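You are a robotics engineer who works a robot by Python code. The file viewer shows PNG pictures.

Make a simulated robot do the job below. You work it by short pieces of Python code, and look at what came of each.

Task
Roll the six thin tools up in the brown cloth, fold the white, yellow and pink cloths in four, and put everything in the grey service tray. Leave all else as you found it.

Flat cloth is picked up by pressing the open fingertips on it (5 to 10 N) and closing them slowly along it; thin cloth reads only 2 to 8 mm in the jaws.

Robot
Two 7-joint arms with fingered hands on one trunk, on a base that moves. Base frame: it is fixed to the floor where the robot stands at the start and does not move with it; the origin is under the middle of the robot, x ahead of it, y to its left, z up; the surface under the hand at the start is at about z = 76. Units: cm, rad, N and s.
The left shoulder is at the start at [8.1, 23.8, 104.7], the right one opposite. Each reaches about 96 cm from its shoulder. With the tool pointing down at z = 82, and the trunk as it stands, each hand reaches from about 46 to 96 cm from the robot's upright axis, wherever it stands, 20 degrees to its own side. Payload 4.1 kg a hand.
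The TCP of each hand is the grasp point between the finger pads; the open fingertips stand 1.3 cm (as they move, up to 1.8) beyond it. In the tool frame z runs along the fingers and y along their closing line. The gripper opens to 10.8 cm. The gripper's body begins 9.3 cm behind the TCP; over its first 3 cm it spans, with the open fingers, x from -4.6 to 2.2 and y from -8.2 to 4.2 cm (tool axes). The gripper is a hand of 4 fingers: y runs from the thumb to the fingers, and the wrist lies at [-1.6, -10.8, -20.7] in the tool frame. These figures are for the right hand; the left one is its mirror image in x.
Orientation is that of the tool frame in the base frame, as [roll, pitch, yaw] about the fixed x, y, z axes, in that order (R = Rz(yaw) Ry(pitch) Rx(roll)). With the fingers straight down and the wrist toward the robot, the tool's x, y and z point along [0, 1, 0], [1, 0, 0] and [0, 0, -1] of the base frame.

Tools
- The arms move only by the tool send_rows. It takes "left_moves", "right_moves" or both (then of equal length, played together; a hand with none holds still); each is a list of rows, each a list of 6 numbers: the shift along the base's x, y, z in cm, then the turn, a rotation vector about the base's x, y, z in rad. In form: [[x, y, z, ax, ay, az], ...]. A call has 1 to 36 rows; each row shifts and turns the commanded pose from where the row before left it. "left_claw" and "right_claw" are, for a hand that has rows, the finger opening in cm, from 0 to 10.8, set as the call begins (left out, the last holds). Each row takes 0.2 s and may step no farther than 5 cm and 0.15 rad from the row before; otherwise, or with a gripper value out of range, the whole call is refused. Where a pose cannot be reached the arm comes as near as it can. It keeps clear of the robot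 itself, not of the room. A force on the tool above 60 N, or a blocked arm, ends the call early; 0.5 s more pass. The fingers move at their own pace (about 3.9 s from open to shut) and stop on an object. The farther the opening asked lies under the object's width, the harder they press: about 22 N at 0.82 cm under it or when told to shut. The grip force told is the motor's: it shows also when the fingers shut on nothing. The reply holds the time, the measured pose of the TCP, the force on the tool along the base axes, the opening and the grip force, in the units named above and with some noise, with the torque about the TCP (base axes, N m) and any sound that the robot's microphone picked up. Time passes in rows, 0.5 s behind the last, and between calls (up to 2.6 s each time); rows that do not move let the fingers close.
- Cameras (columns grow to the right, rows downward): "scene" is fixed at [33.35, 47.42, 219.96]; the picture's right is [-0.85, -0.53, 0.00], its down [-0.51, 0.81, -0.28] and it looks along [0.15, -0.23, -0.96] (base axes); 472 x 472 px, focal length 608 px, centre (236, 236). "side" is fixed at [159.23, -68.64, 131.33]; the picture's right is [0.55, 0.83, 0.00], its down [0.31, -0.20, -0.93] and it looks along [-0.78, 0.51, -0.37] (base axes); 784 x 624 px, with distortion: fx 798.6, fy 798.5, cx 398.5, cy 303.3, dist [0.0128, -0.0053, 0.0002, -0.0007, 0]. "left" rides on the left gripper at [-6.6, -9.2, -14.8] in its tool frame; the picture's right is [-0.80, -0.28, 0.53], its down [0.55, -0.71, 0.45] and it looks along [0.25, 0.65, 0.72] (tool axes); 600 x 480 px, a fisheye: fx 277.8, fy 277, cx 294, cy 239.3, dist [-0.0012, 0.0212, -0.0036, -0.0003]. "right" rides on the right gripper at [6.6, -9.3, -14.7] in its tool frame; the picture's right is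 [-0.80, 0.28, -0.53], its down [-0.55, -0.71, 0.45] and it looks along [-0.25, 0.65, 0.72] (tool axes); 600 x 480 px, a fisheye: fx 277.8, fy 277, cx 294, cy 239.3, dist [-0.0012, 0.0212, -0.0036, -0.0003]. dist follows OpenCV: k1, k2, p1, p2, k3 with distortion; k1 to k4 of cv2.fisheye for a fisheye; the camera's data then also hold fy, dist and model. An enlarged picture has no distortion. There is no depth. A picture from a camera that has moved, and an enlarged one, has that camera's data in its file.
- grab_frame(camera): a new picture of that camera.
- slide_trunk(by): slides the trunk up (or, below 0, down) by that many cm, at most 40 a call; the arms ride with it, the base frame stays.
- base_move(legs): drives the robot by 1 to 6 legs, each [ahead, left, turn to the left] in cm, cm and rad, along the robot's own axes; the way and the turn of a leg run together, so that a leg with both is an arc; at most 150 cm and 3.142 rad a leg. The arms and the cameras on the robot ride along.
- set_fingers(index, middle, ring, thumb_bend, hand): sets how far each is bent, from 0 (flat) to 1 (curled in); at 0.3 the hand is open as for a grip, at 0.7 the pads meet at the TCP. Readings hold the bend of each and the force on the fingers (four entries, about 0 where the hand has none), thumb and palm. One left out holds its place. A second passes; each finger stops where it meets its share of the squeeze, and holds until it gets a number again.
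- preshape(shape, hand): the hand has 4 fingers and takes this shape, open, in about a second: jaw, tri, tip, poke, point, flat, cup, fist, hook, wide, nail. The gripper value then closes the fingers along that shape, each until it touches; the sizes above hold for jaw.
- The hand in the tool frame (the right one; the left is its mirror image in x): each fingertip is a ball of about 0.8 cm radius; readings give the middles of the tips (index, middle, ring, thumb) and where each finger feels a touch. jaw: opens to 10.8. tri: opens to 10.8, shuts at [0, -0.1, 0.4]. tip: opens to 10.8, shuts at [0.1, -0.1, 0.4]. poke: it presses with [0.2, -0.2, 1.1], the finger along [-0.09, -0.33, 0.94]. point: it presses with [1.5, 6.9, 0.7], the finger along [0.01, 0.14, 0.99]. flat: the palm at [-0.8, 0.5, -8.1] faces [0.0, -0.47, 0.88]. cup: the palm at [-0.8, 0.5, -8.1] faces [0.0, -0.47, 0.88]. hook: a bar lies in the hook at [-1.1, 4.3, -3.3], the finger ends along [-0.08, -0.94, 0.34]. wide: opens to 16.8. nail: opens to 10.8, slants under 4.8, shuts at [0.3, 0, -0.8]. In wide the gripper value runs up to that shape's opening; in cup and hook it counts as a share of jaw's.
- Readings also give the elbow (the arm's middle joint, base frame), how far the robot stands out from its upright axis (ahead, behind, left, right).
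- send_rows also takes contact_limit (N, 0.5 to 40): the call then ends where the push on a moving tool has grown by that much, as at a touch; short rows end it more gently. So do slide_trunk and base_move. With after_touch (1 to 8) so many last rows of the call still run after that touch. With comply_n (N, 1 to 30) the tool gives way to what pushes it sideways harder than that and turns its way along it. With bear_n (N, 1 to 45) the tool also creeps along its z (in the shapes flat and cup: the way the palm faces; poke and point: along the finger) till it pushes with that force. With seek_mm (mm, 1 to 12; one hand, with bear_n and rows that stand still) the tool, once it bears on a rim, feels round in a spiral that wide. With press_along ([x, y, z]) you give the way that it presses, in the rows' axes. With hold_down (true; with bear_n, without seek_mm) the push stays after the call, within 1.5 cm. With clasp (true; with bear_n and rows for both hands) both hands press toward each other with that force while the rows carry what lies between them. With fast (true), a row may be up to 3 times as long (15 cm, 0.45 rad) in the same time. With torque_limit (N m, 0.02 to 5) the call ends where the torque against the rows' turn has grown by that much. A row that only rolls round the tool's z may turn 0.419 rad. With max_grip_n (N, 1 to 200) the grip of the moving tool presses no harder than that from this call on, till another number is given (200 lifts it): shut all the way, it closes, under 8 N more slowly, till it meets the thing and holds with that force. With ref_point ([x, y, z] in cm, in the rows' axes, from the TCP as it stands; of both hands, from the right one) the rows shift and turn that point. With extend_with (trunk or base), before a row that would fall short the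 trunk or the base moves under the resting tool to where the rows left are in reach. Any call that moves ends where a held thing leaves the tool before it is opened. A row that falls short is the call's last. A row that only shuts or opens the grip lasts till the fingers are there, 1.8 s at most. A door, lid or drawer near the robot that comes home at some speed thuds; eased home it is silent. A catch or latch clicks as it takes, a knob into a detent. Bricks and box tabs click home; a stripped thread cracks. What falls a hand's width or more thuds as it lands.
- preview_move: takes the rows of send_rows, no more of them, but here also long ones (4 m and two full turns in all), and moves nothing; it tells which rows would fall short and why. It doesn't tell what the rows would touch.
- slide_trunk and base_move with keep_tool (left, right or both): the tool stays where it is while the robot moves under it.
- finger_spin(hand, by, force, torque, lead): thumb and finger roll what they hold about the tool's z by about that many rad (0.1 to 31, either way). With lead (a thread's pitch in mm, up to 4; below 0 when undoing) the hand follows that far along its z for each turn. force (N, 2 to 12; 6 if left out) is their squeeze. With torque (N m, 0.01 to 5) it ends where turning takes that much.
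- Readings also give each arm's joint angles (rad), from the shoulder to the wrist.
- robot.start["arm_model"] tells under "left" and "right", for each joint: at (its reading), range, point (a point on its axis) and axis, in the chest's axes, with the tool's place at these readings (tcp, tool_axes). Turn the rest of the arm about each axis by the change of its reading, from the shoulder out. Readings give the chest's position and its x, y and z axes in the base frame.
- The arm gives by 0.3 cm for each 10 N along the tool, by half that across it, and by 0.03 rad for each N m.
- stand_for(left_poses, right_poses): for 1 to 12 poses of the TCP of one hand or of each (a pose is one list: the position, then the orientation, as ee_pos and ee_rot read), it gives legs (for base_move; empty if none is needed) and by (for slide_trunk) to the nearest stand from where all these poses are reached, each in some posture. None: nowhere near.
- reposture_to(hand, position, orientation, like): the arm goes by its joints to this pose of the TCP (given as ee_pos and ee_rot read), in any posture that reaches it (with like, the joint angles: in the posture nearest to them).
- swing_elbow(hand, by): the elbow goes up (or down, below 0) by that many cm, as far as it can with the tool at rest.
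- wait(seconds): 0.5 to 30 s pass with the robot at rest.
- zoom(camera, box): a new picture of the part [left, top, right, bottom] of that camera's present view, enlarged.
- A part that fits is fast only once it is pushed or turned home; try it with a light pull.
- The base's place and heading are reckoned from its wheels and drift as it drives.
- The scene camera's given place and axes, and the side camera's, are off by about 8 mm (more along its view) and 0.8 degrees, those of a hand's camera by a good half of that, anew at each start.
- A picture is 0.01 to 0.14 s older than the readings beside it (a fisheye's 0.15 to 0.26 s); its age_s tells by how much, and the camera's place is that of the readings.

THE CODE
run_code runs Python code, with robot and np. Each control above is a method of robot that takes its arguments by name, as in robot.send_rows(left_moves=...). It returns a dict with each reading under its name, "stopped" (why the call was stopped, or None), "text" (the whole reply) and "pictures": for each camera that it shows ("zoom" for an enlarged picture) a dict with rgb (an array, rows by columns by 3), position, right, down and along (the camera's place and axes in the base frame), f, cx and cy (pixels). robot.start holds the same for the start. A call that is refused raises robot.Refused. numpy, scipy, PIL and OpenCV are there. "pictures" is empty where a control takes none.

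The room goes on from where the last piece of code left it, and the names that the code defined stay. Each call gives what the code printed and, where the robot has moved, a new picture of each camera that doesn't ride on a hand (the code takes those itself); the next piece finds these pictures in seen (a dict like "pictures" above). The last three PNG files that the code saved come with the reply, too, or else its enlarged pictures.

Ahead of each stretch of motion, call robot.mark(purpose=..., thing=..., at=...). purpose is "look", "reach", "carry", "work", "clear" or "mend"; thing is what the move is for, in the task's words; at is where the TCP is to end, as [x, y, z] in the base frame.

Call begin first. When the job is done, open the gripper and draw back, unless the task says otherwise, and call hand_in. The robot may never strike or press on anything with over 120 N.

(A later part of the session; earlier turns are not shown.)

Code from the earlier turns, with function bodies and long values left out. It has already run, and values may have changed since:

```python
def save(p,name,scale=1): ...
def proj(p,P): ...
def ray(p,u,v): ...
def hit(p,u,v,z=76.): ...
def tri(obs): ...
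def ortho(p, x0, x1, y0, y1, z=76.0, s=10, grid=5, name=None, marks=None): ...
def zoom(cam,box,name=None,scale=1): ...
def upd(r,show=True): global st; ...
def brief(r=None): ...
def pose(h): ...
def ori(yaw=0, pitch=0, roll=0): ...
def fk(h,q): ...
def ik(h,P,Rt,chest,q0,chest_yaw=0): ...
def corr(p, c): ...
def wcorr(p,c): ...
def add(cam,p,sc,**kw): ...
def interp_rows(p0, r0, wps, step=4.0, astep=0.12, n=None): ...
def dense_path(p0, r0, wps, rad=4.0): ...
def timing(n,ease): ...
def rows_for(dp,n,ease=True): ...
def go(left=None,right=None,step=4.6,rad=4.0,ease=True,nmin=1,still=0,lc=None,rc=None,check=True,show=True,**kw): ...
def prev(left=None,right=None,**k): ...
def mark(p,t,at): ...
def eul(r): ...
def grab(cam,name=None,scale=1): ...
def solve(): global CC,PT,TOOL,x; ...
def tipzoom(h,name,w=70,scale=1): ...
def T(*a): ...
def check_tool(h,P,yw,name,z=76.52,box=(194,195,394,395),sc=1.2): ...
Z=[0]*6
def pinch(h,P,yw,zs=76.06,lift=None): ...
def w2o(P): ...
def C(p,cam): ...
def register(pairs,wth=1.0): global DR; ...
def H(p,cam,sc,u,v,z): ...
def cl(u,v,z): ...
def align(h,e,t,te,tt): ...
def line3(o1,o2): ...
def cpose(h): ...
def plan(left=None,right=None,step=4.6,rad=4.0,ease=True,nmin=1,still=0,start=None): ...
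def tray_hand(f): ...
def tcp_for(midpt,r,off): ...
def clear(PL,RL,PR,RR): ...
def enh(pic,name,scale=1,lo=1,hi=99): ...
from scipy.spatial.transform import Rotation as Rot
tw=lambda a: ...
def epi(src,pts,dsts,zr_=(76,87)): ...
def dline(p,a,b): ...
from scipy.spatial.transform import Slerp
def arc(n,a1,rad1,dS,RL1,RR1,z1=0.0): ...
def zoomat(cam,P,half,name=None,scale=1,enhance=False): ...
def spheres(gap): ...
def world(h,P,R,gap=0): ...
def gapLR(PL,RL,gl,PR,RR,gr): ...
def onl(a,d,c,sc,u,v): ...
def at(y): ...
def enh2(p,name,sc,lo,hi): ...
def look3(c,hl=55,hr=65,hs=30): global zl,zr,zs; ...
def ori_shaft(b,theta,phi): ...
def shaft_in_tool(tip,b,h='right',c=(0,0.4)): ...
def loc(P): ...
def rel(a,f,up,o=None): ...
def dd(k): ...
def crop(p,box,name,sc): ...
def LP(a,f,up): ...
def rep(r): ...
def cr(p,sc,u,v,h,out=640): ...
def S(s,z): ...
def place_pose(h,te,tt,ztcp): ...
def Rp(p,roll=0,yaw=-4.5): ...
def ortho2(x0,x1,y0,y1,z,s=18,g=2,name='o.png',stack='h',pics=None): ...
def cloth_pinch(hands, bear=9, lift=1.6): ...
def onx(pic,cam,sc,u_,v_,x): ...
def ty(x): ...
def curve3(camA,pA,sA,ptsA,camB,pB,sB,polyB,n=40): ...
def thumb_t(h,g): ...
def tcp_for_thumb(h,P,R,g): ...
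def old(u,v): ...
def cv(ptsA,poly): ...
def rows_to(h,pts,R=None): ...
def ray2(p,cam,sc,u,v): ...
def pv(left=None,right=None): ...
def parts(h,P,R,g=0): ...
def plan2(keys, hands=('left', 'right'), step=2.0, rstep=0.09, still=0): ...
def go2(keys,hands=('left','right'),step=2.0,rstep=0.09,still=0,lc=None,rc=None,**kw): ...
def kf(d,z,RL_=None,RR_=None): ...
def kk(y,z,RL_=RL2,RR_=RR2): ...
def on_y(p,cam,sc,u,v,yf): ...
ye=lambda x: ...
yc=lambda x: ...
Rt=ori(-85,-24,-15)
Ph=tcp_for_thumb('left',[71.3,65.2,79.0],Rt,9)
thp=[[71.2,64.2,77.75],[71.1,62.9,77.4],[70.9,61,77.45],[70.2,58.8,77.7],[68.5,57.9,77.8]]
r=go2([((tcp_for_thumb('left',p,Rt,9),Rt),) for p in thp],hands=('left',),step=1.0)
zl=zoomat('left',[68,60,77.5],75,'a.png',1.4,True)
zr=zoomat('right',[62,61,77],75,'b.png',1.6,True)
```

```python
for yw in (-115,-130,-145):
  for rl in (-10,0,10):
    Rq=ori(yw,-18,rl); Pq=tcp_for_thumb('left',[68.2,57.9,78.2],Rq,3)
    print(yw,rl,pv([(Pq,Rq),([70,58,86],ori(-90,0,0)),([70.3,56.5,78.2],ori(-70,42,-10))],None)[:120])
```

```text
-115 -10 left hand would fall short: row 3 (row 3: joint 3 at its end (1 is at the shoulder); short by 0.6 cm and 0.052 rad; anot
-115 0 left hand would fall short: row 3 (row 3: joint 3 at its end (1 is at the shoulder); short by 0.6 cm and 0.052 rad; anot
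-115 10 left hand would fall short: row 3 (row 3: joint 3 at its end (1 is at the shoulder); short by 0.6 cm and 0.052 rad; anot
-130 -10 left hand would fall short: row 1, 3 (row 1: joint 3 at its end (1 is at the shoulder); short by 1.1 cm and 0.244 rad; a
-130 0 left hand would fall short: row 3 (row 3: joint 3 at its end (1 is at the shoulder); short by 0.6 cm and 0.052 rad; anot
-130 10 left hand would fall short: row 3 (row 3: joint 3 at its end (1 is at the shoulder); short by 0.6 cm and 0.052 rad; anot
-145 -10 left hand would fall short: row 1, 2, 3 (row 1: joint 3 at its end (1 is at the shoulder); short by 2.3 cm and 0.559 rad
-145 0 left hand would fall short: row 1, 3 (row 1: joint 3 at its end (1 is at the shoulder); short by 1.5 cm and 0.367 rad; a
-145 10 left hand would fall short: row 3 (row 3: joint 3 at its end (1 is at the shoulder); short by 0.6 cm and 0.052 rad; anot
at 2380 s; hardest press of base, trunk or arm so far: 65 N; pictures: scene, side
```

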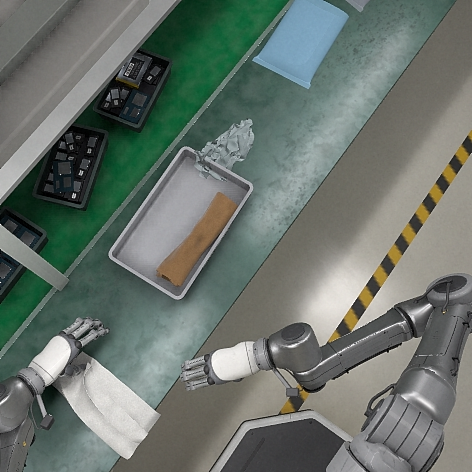

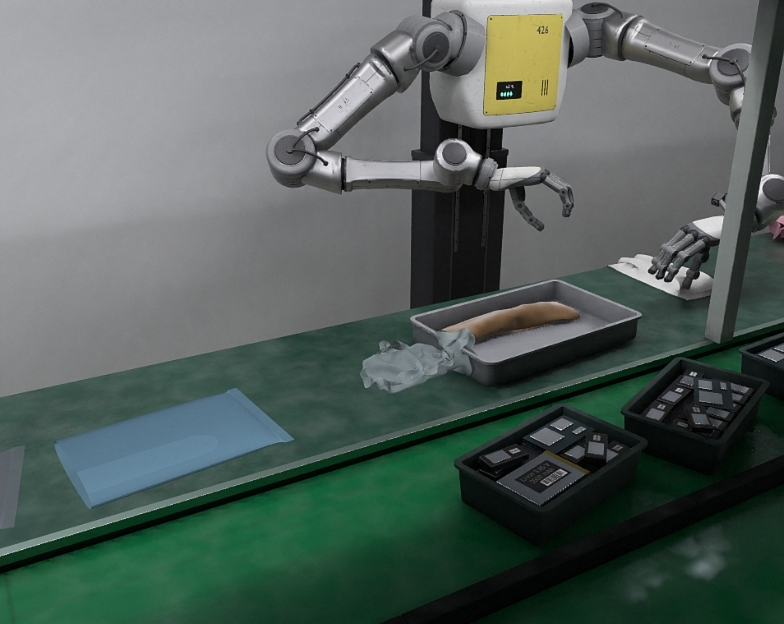

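```python
def rows_poses(h,poses):
    p,R=cpose(h); out=[]
    for q,Rq in poses:
        q=np.array(q,float); out.append(list(q-p)+list((Rq*R.inv()).as_rotvec())); p,R=q,Rq
    return out
Rq=ori(-128,-18,3); sl=Slerp([0,1],Rot.concatenate([Rt,Rq]))
th0=np.array([68.5,57.9,77.8]); th1=np.array([68.4,58.0,78.15]); poses=[]
for i in range(1,13):
    g=max(2.6,9-0.554*i); k=min(1,i/9); Rk=sl(k)
    poses.append((tcp_for_thumb('left',th0+(th1-th0)*k,Rk,g),Rk))
r=upd(robot.send_rows(left_moves=rows_poses('left',poses),left_claw=2.6),True)
print([np.round(pose('left')[0]+pose('left')[1].apply(t),1) for t in r['left_fingertips']])
zl=zoomat('left',[67,57.5,78],65,'a.png',1.4,True)
zs1=zoom('side',[620,235,720,305],'b.png',1.4)
```

```text
t=2382.5 stopped=None
 L p=[67.13, 56.49, 79.07] r=[2.825, -0.043, -0.647] F=[-0.7, -0.5, 1.1] gap=2.54 g=0.1 elb=[50.7, 83.5, 110.5]
 R p=[43.53, 45.56, 87.04] r=[2.532, 0.001, 2.359] F=[2.0, -2.1, -2.6] gap=4.37 g=0.1 elb=[7.0, 5.0, 97.2]
[array([65. , 55.4, 79.2]), array([66.8, 54.2, 79.4]), array([68. , 53.3, 79.7]), array([68.4, 57.9, 78.1])]
at 2382 s; hardest press of base, trunk or arm so far: 65 N; pictures: scene, side, a.png, b.png
```

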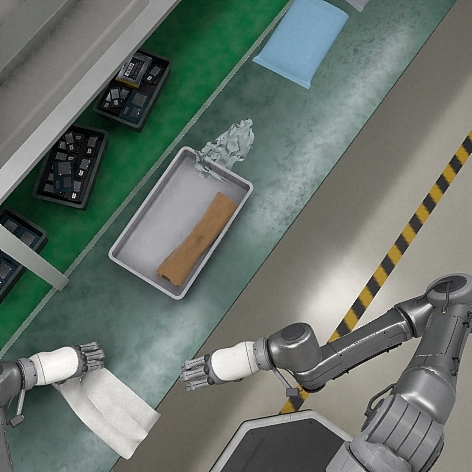

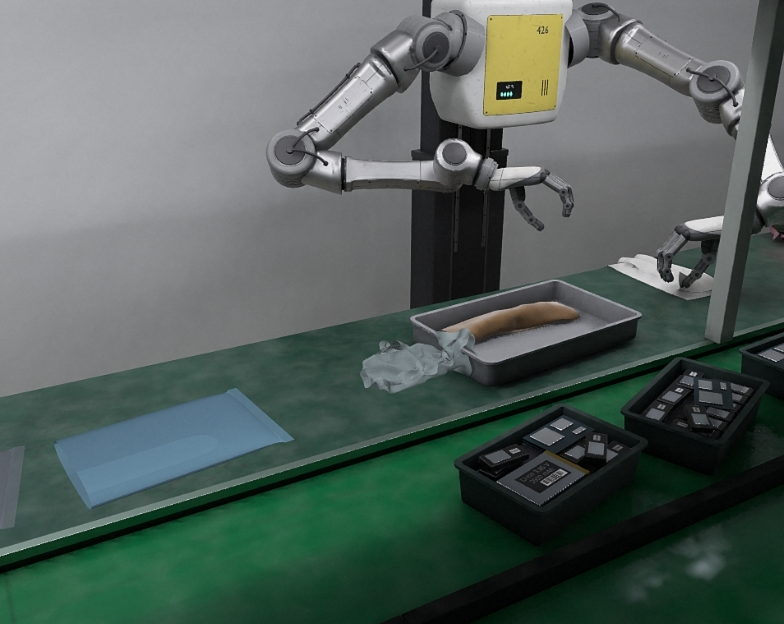

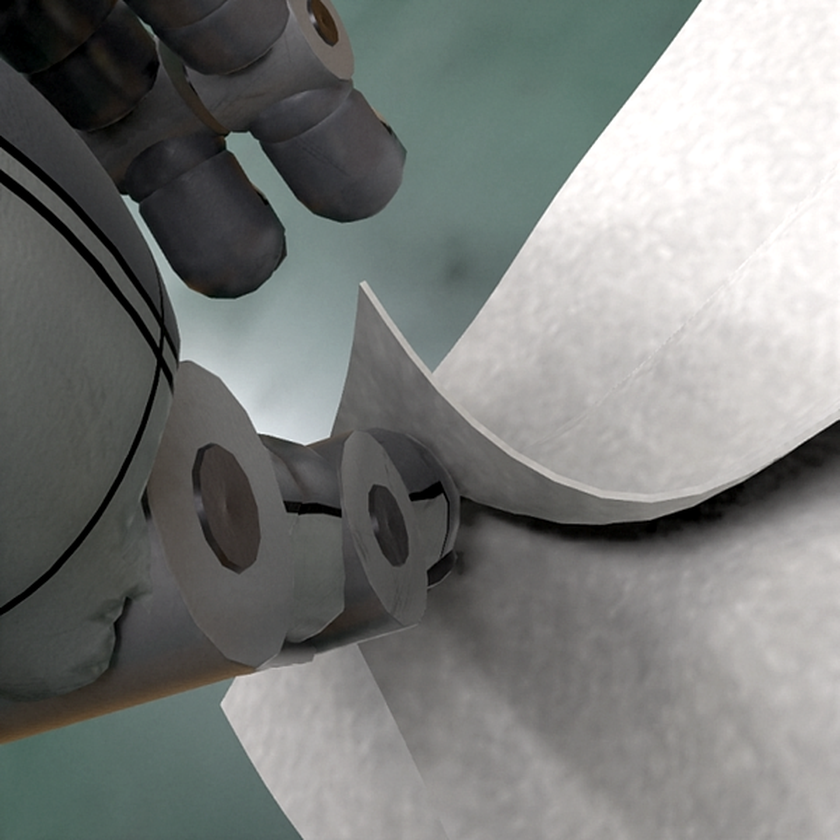

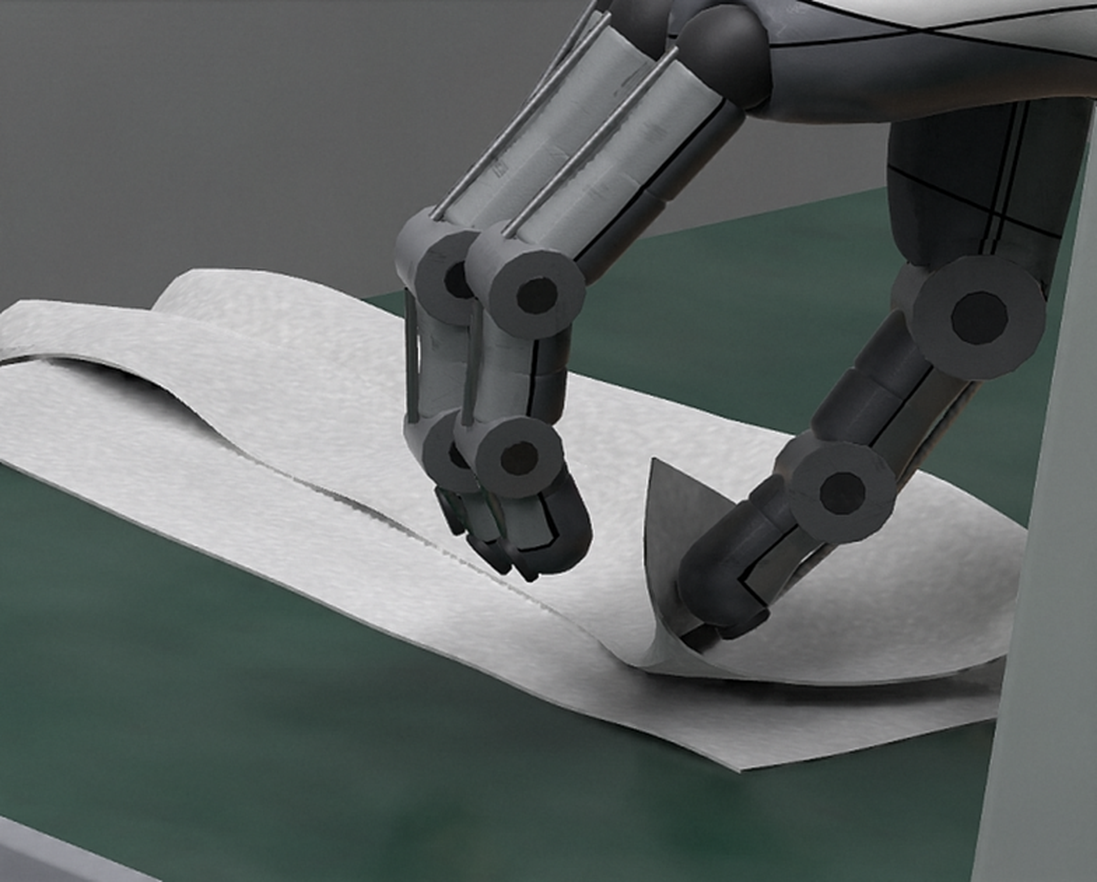

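```python
poses=[(tcp_for_thumb('left',th1+[-0.1,-0.15,0.15],Rq,max(0,2.6-0.554*i)),Rq) for i in range(1,7)]
r=upd(robot.send_rows(left_moves=rows_poses('left',poses)+[Z],left_claw=0),True)
r=go2([(([69,58,81.5],ori(-118,-8,0)),),(([69.8,58.3,83.3],ori(-105,5,-3)),)],hands=('left',),step=1.5)
zs1=zoom('side',[595,225,725,310],'a.png',1.5)
zs=zoom('scene',[30,340,162,472],None,2)
ortho(C(zs,'scene'),42,78,45,75,76.6,24,2,'b.png')
zr=zoomat('right',[59,61,78],80,'c.png',1.4,True)
```

```text
t=2384.3 stopped=None
 L p=[67.86, 57.15, 78.89] r=[2.822, -0.05, -0.648] F=[-0.9, 0.4, 0.7] gap=0.0 g=22.2 elb=[50.4, 83.1, 109.6]
 R p=[43.53, 45.55, 87.04] r=[2.532, 0.001, 2.359] F=[2.0, -2.0, -2.6] gap=4.37 g=0.1 elb=[7.0, 5.0, 97.2]
t=2386.6 stopped=None
 L p=[69.77, 58.33, 83.33] r=[-3.051, 0.052, -0.255] F=[-0.1, -0.5, 0.5] gap=0.0 g=22.7 elb=[52.1, 85.3, 122.1]
 R p=[43.53, 45.56, 87.04] r=[2.532, 0.001, 2.359] F=[2.1, -1.7, -3.0] gap=4.37 g=0.1 elb=[7.0, 4.9, 97.1]
at 2387 s; hardest press of base, trunk or arm so far: 65 N; pictures: scene, side, a.png, b.png, c.png
```

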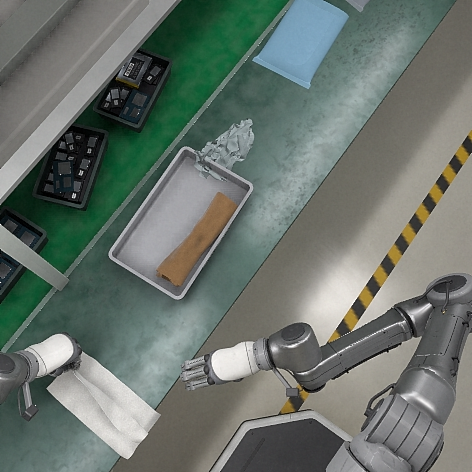

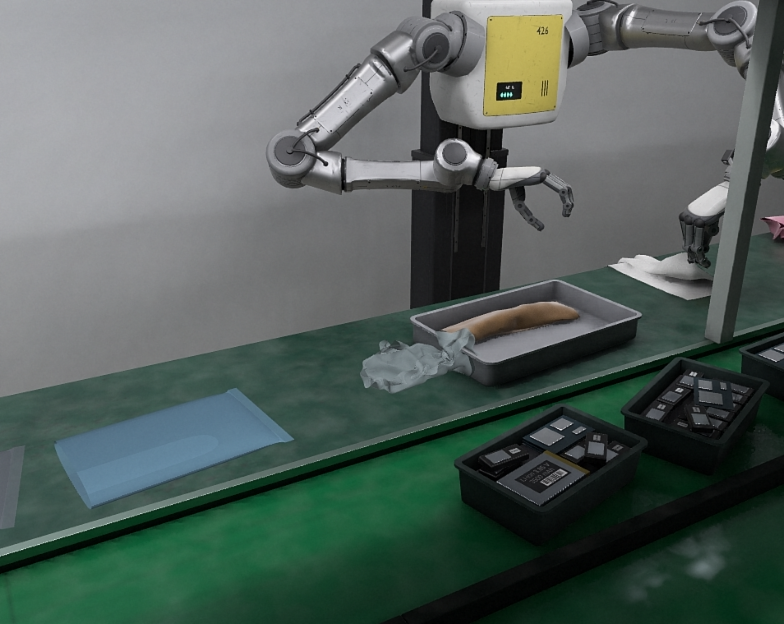

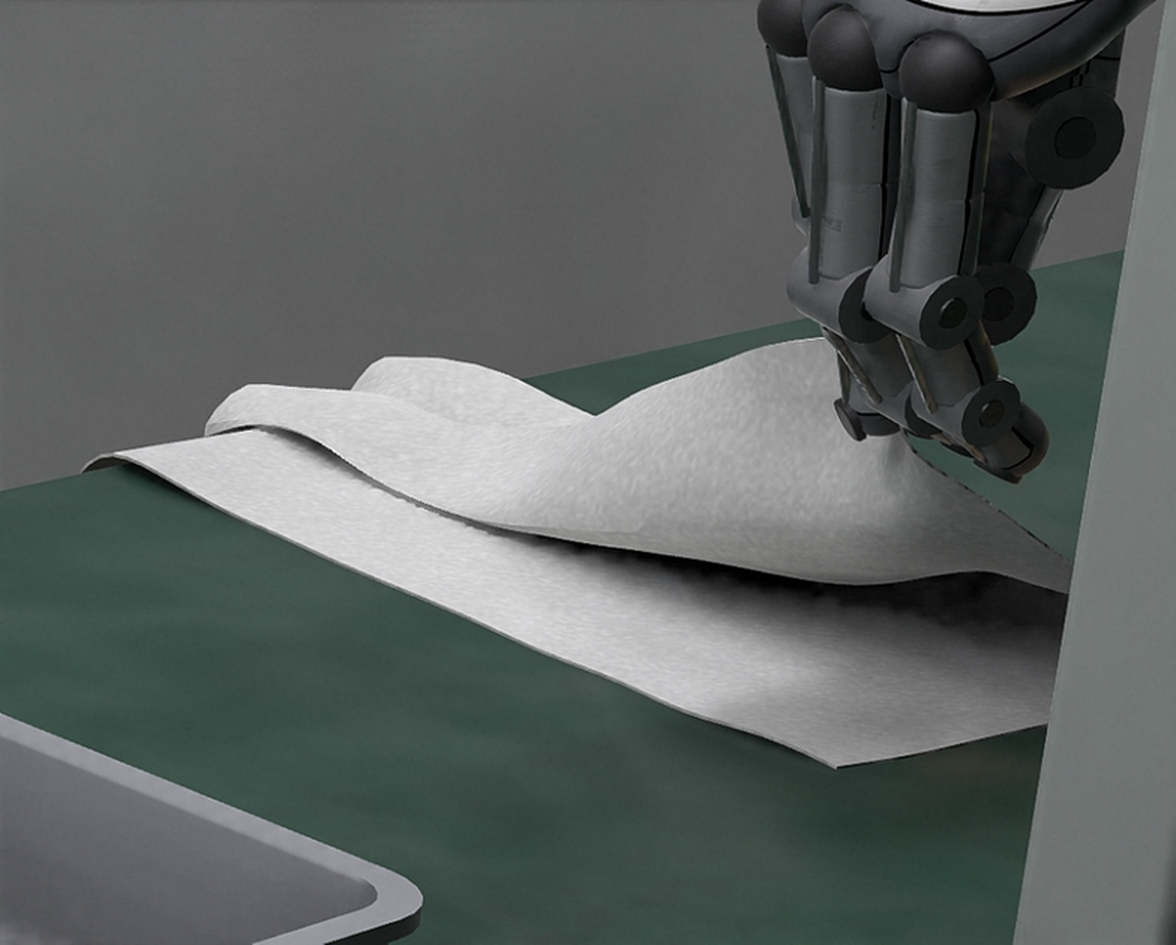

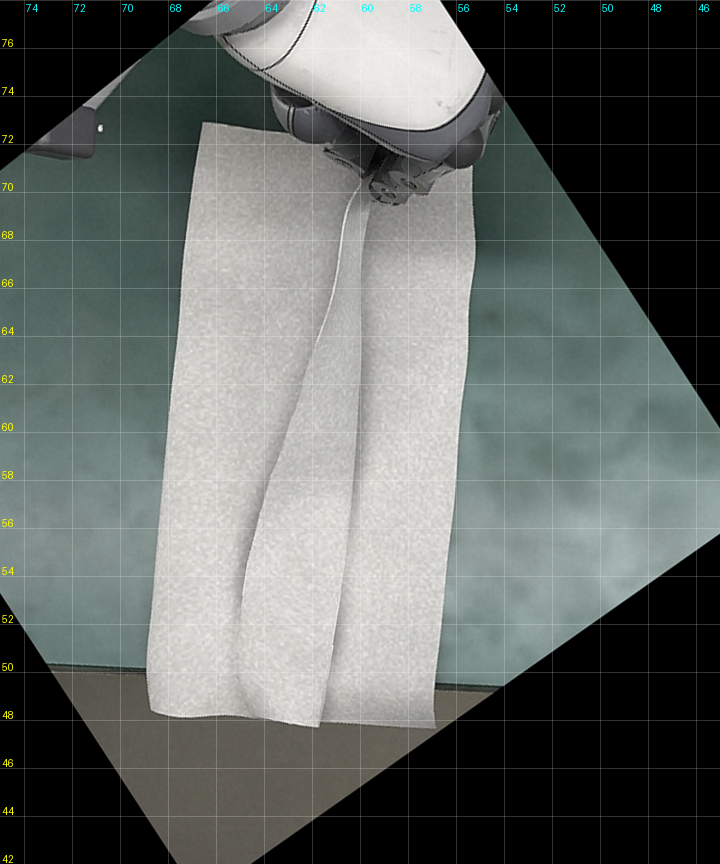

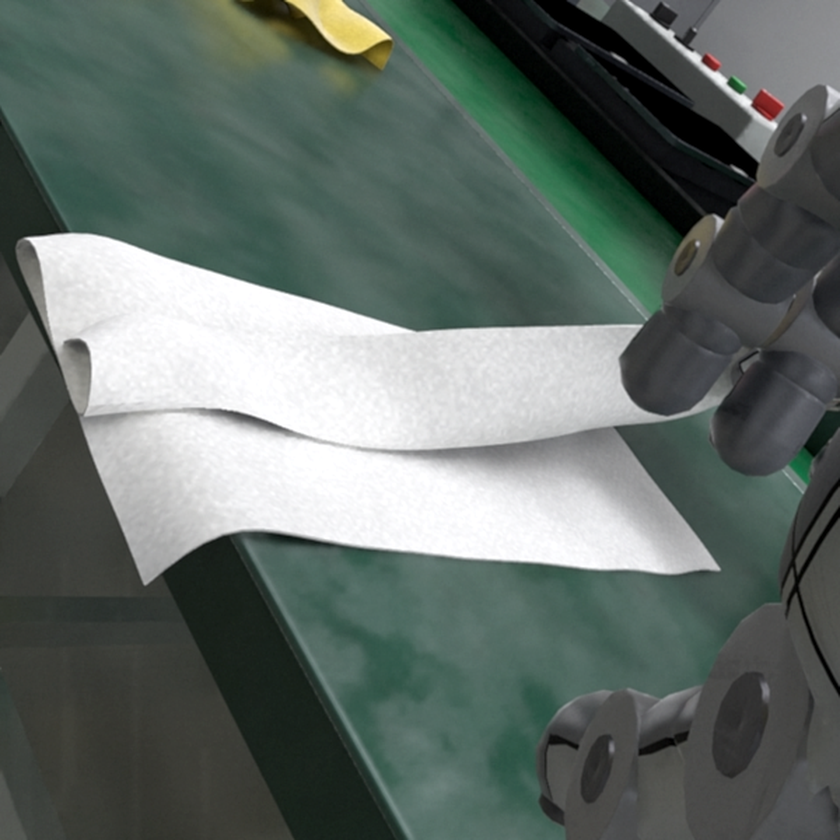

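```python
for o in [(-96,45,0),(-96,45,10),(-85,45,10),(-96,38,10),(-80,40,15)]:
    print(o,pv([([70.2,56,81],ori(-100,25,0)),([70.3,56.0,78.2],ori(*o))],None)[:130])
```

```text
(-96, 45, 0) every row is in reach
(-96, 45, 10) every row is in reach
(-85, 45, 10) every row is in reach
(-96, 38, 10) every row is in reach
(-80, 40, 15) every row is in reach
at 2387 s; hardest press of base, trunk or arm so far: 65 N; pictures: scene, side
```

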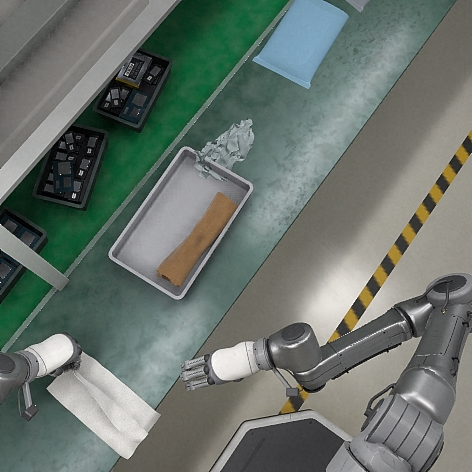

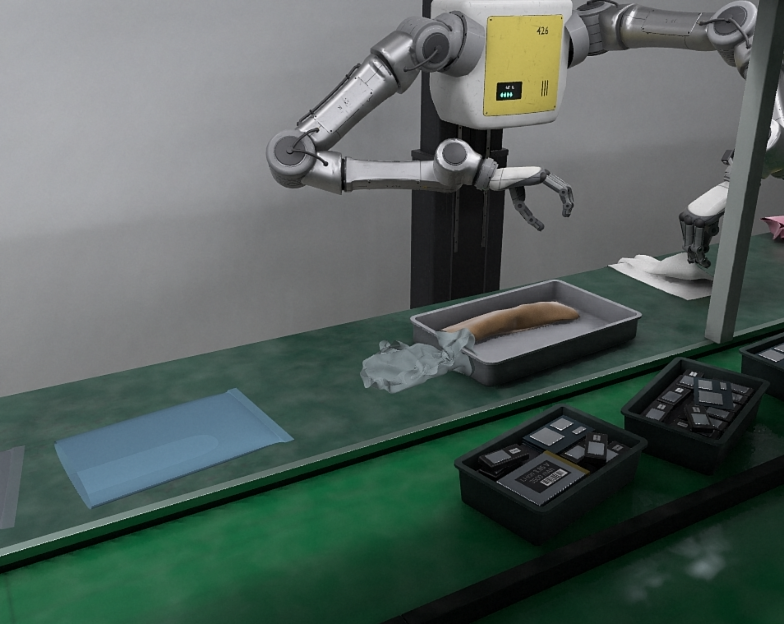

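```python
r=go2([(([70.2,56.6,81.5],ori(-99,27,0)),),(([70.2,56.4,78.2],ori(-94,45,3)),)],hands=('left',),step=1.3,rstep=0.08)
zs1=zoom('side',[595,225,725,310],'a.png',1.5)
zs=zoom('scene',[30,340,162,472],None,2)
ortho(C(zs,'scene'),42,78,45,75,76.6,24,2,'b.png')
zr=zoomat('right',[59,61,78],80,'c.png',1.4,True)
```

```text
t=2389.4 stopped=None
 L p=[70.21, 56.38, 78.27] r=[-2.354, -0.037, -0.112] F=[3.6, -2.5, 2.2] gap=0.0 g=22.3 elb=[49.8, 71.0, 116.5]
 R p=[43.55, 45.52, 87.04] r=[2.532, 0.001, 2.359] F=[1.3, -1.6, -3.0] gap=4.37 g=0.1 elb=[7.1, 5.0, 97.1]
at 2390 s; hardest press of base, trunk or arm so far: 65 N; pictures: scene, side, a.png, b.png, c.png
```

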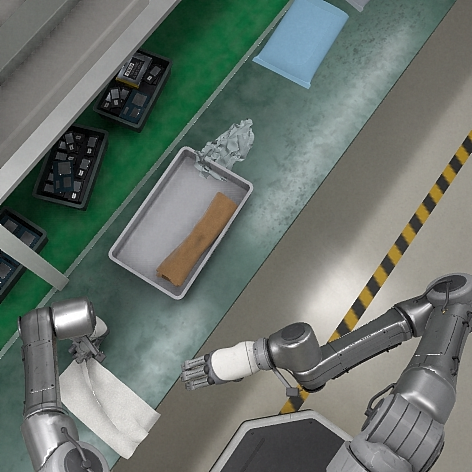

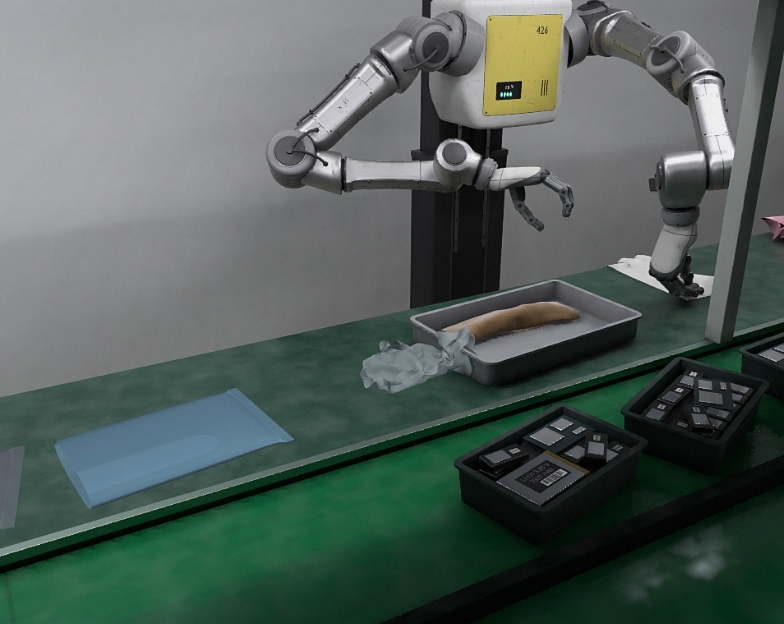

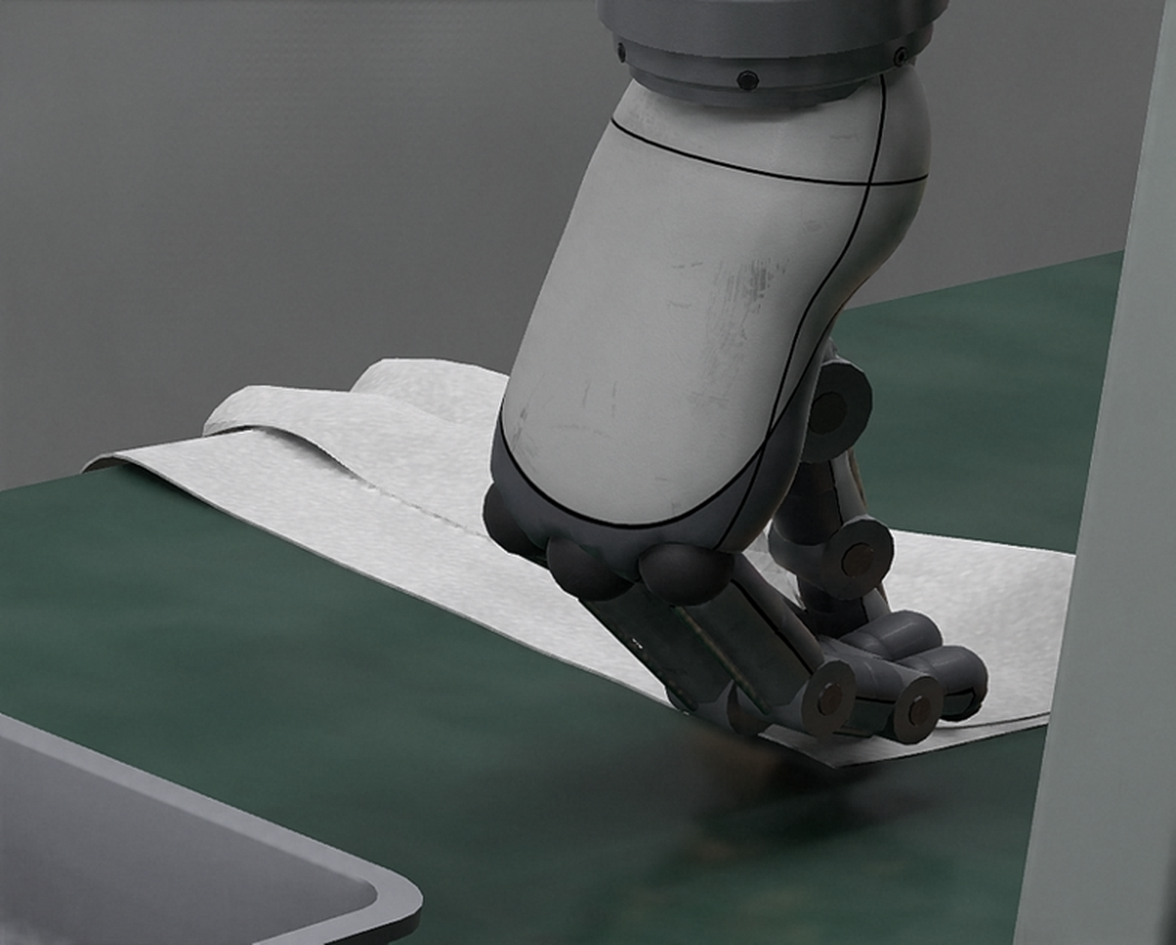

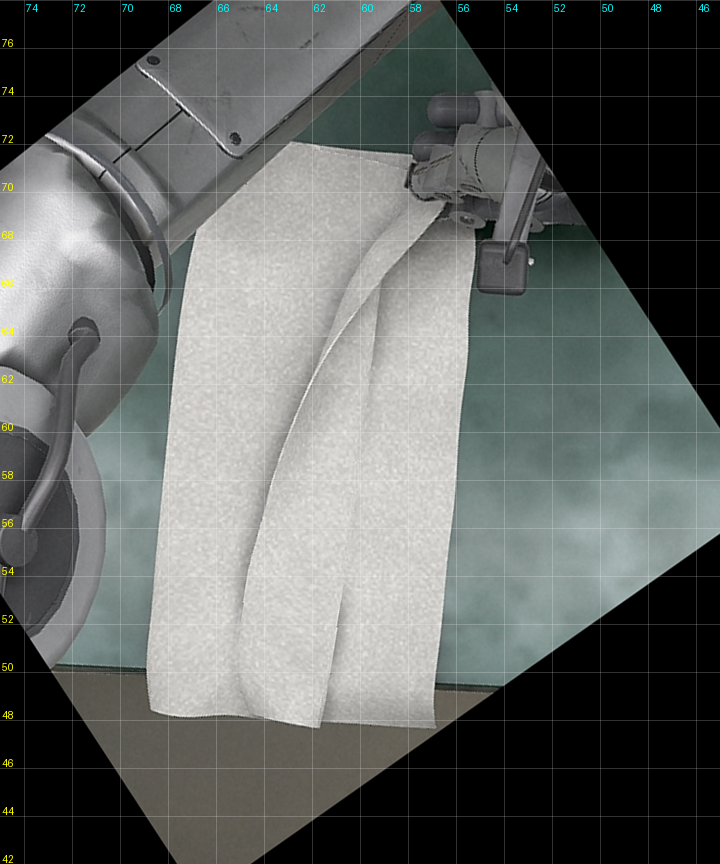

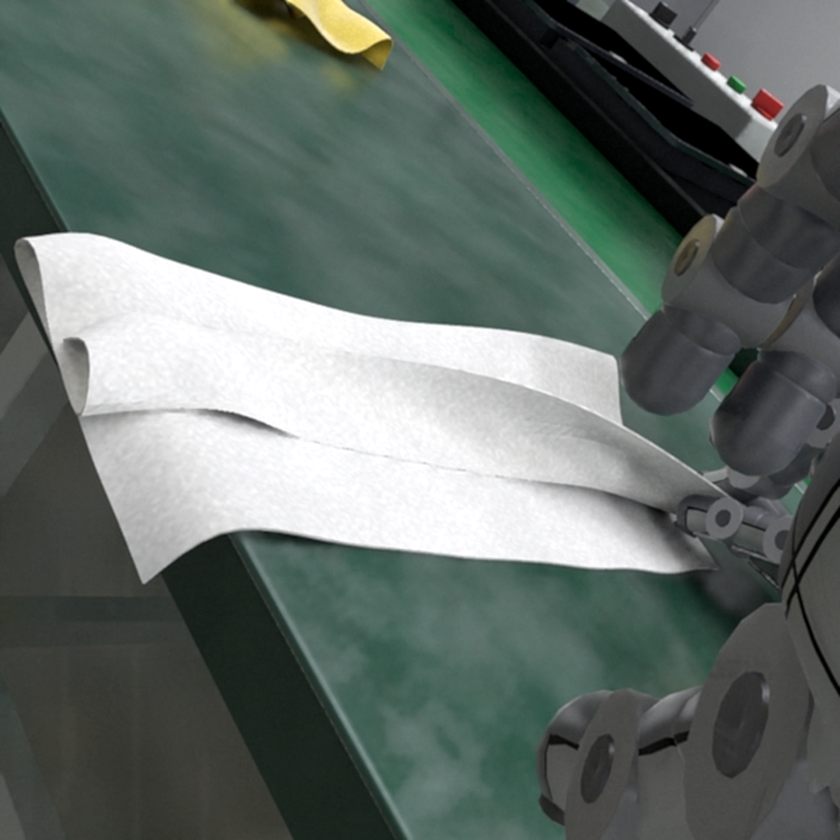

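```python
ye=lambda x: np.interp(x,[48,50,52,54,56,58,60,62,64,66,68],[64.5,65.0,65.1,64.9,64.4,63.8,63.0,62.1,61.2,60.4,59.3])
for u,v in [(68,340),(100,333),(140,316),(200,328),(260,343),(340,353),(400,362),(470,378),(540,400),(620,430),(700,475)]: print('edge',(u,v),on_y(zr,'right',1.4,u,v,ye))
for u,v in [(84,414),(150,408),(210,409),(300,437),(450,467),(600,490)]: print('crease',on_y(zr,'right',1.4,u,v,lambda x:np.interp(x,[48,56,66],[61.7,60.6,59.2])))
for u,v in [(20,245),(90,234),(220,278),(370,317),(500,330)]: print('crest',on_y(zr,'right',1.4,u,v,lambda x:66.2+(72-x)*0.085))
zl=zoomat('left',[58,62,77],100,'a.png',1.6,True)
PLc,RLc=cpose('left')
for o in [(85,25,-20),(85,30,-10),(80,20,-25),(70,25,-20)]:
    Rr=ori(*o); P=np.array([60.5,65.5,77.5])-Rr.apply([0.9,4.2,0.4])
    print(o,np.round(P,1),gapLR(PLc,RLc,0,P,Rr,7),pv(None,[([52,56,88],ori(70,0,-10)),(P,Rr),(P+[-10,0,0.4],Rr)])[:140])
```

```text
edge (68, 340) [47.88 64.09 76.  ]
edge (100, 333) [49.05 64.63 76.  ]
edge (140, 316) [50.18 65.03 76.5 ]
edge (200, 328) [52.3 65.1 76.4]
edge (260, 343) [54.31 64.78 76.45]
edge (340, 353) [56.8  64.15 77.  ]
edge (400, 362) [58.73 63.55 77.45]
edge (470, 378) [61.   62.57 77.95]
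edge (540, 400) [63.5  61.42 78.3 ]
edge (620, 430) [66.72 59.96 78.55]
edge (700, 475) [73.05 59.27 77.4 ]
crease [47.07 61.1  76.  ]
crease [49.12 61.54 76.05]
crease [50.67 61.32 76.4 ]
crease [53.78 60.88 76.1 ]
crease [59.62 60.09 76.1 ]
crease [67.04 59.23 76.3 ]
crest [48.14 68.27 76.  ]
crest [49.69 68.07 76.95]
crest [54.26 67.72 76.65]
crest [60.44 67.2  76.7 ]
crest [66.39 66.67 77.65]
(85, 25, -20) [60.9 61.9 79.9] (6.1, 15, 14) every row is in reach
(85, 30, -10) [61.  62.1 80.1] (6.4, 15, 7) right hand would fall short: row 2 (row 2: the arm would meet the other arm; short by 2.7 cm and 0.122 rad; another posture of the arm reach
(80, 20, -25) [60.5 61.8 79.6] (6.4, 15, 14) every row is in reach
(70, 25, -20) [60.  62.  79.9] (7.4, 15, 13) every row is in reach
at 2390 s; hardest press of base, trunk or arm so far: 65 N; pictures: scene, side, a.png
```

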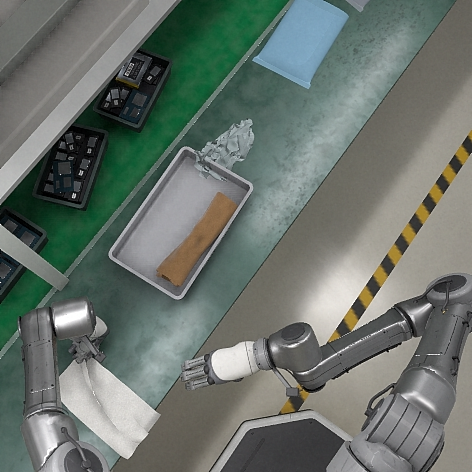

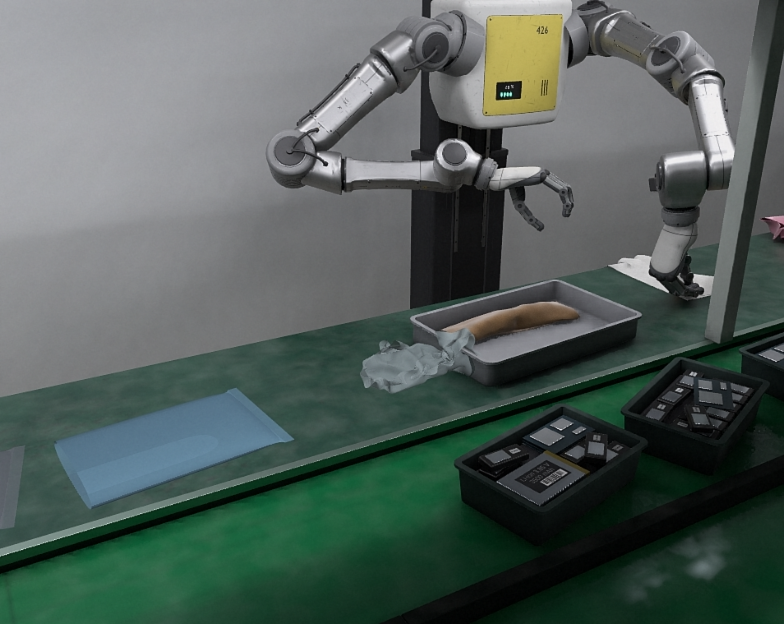

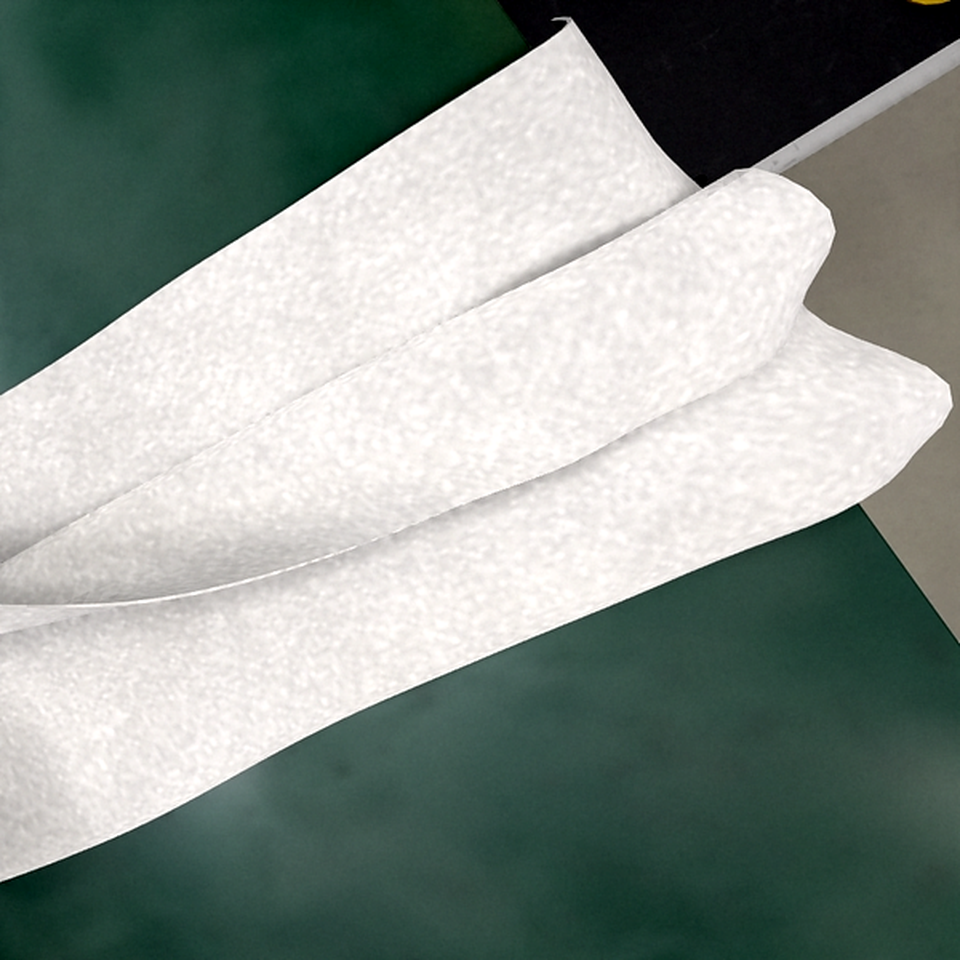

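```python
Rr=ori(83,25,-20); it=np.array([0.9,4.2,0.4])
def ix(p,R_=None): 
    R_=Rr if R_ is None else R_
    return (np.array(p,float)-R_.apply(it),R_)
mark('mend','white cloth',[50,60,80])
r=go2([(([51,55,88],ori(68,-3,-10)),),(ix([60.3,66,81.5]),),(ix([61,64.6,78.0]),)],hands=('right',),step=4,rstep=0.12,rc=7)
print(r['right_fingertips'])
r=go2([(ix([61,63.7,77.5]),),(ix([60.5,62.3,77.5]),),(ix([58.5,62.1,77.55]),),(ix([55,62.6,77.65]),)],hands=('right',),step=1.0)
zl=zoomat('left',[55,62,77],90,'a.png',1.4,True)
zs1=zoom('side',[595,225,725,310],'b.png',1.4)
zr=zoomat('right',[54,62,78],80,'c.png',1.4,True)
```

```text
t=2394.5 stopped=None
 L p=[70.23, 56.37, 78.23] r=[-2.354, -0.037, -0.114] F=[3.3, -2.8, 1.2] gap=0.0 g=22.0 elb=[49.8, 70.9, 116.7]
 R p=[61.32, 60.98, 80.38] r=[-2.678, 0.319, -3.108] F=[-0.7, -1.4, -1.1] gap=6.99 g=0.1 elb=[49.6, 37.6, 128.3]
[[1.0, 4.32, 0.31], [-0.99, 4.23, 0.42], [-2.81, 4.33, -0.03], [-0.51, -4.32, 0.32]]
t=2397.0 stopped=None
 L p=[70.23, 56.35, 78.21] r=[-2.354, -0.037, -0.114] F=[4.0, -1.6, 2.4] gap=0.0 g=22.1 elb=[49.8, 70.9, 116.6]
 R p=[55.27, 59.03, 79.95] r=[-2.687, 0.313, -3.111] F=[1.9, -1.3, -0.7] gap=6.99 g=0.1 elb=[49.7, 34.2, 127.2]
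at 2397 s; hardest press of base, trunk or arm so far: 65 N; pictures: scene, side, a.png, b.png, c.png
```

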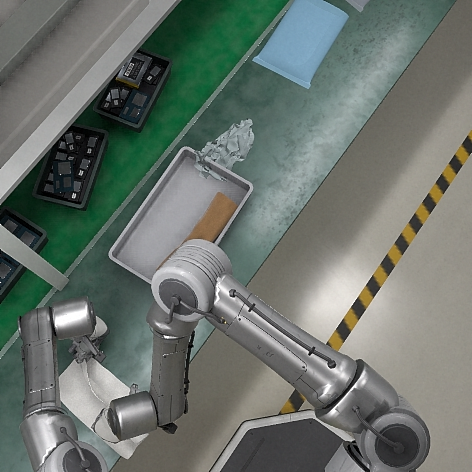

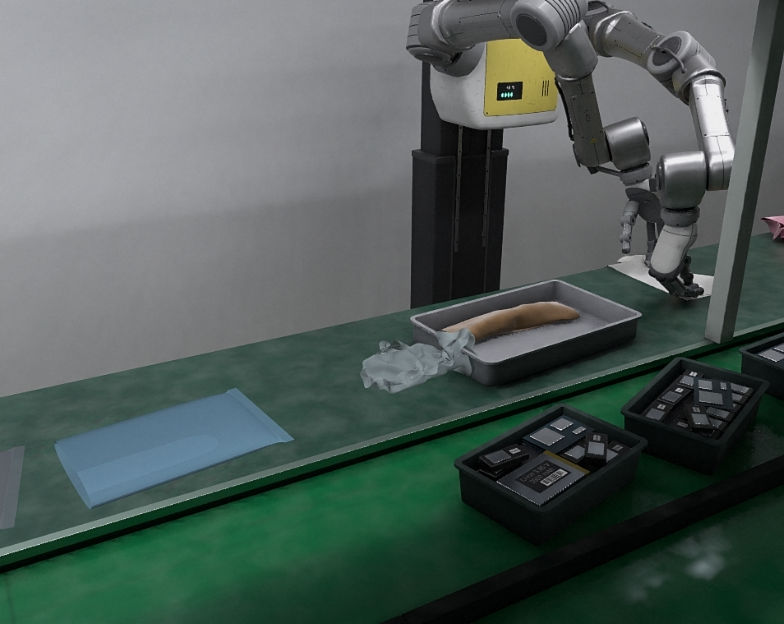

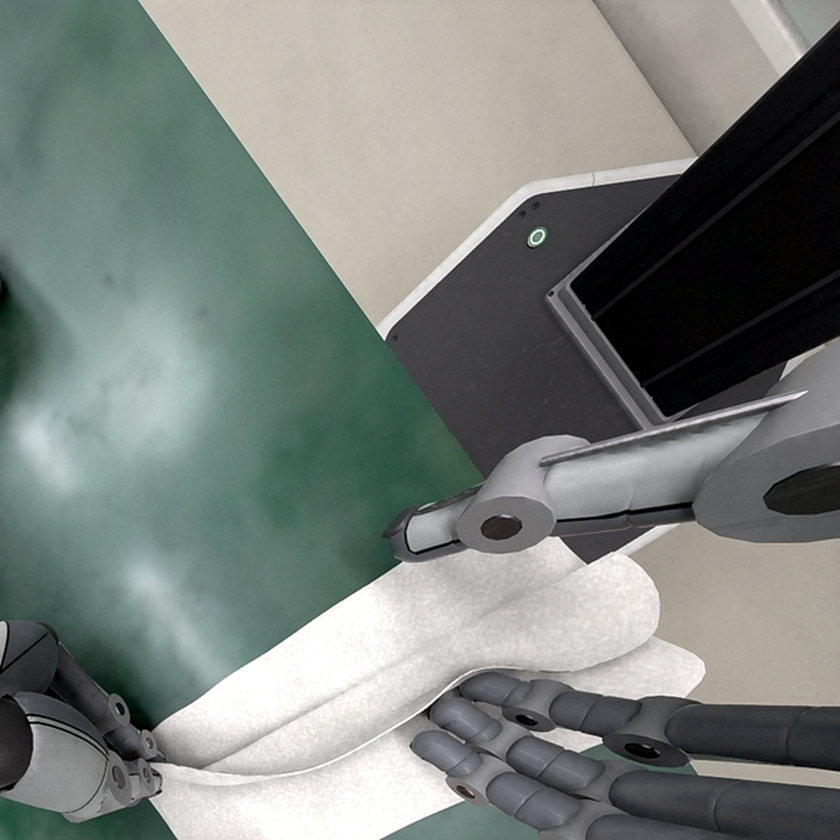

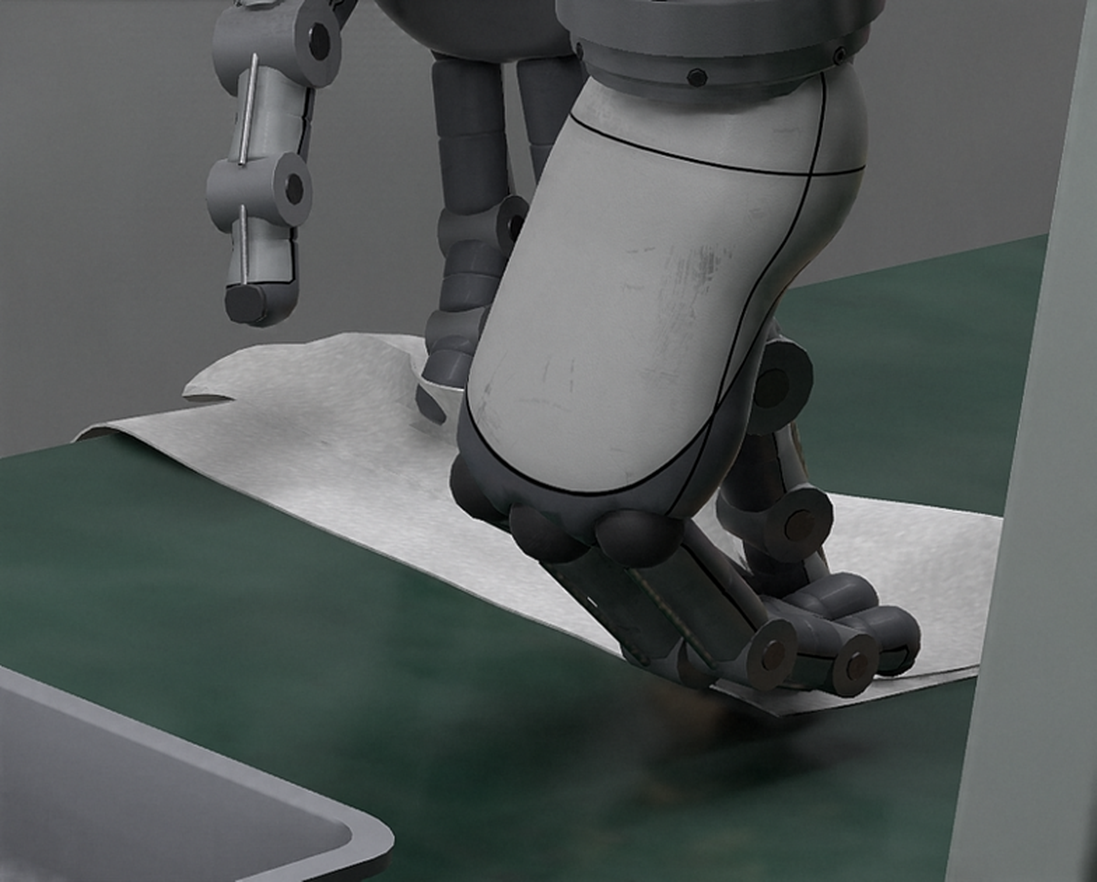

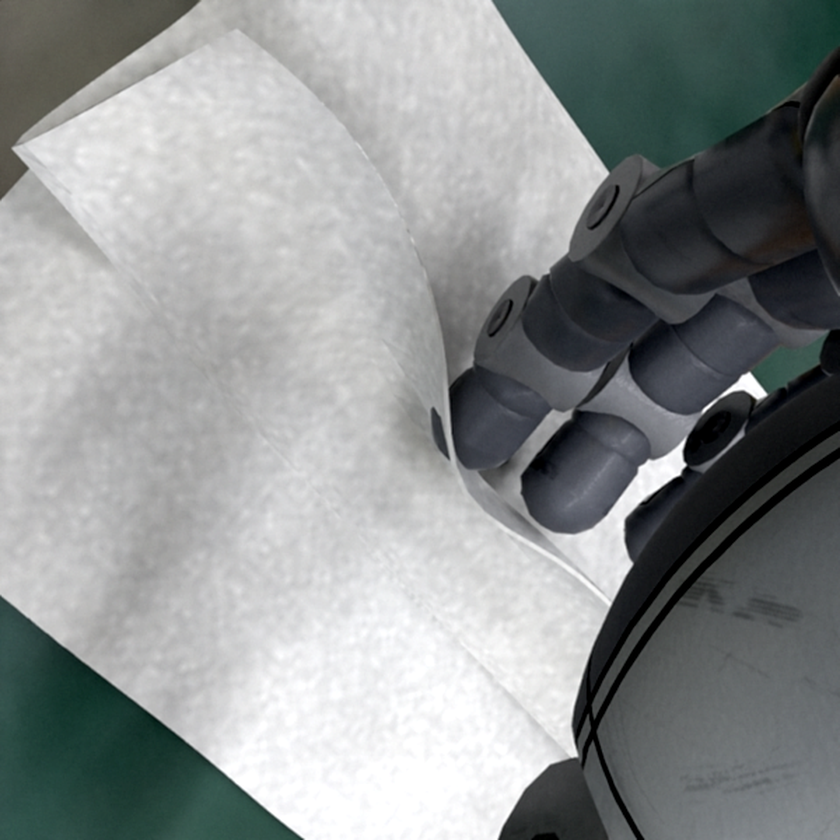

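```python
Rr2=ori(83,28,-8)
r=go2([(ix([53,63.1,77.9]),),(ix([50.3,63.2,78.15],Rr2),)],hands=('right',),step=0.9)
zs1=zoom('side',[595,225,725,310],'b.png',1.4)
zr=zoomat('right',[50,62,78],80,'c.png',1.4,True)
zl=zoomat('left',[55,62,77],90,'a.png',1.4,True)
```

```text
t=2398.9 stopped=None
 L p=[70.23, 56.37, 78.23] r=[-2.354, -0.037, -0.114] F=[4.4, -1.7, 2.4] gap=0.0 g=22.1 elb=[49.8, 70.9, 116.6]
 R p=[50.69, 59.69, 80.65] r=[-2.644, 0.123, 3.082] F=[0.8, -1.2, -0.9] gap=6.99 g=0.1 elb=[49.29, 37.3, 129.9]
at 2399 s; hardest press of base, trunk or arm so far: 65 N; pictures: scene, side, b.png, c.png, a.png
```

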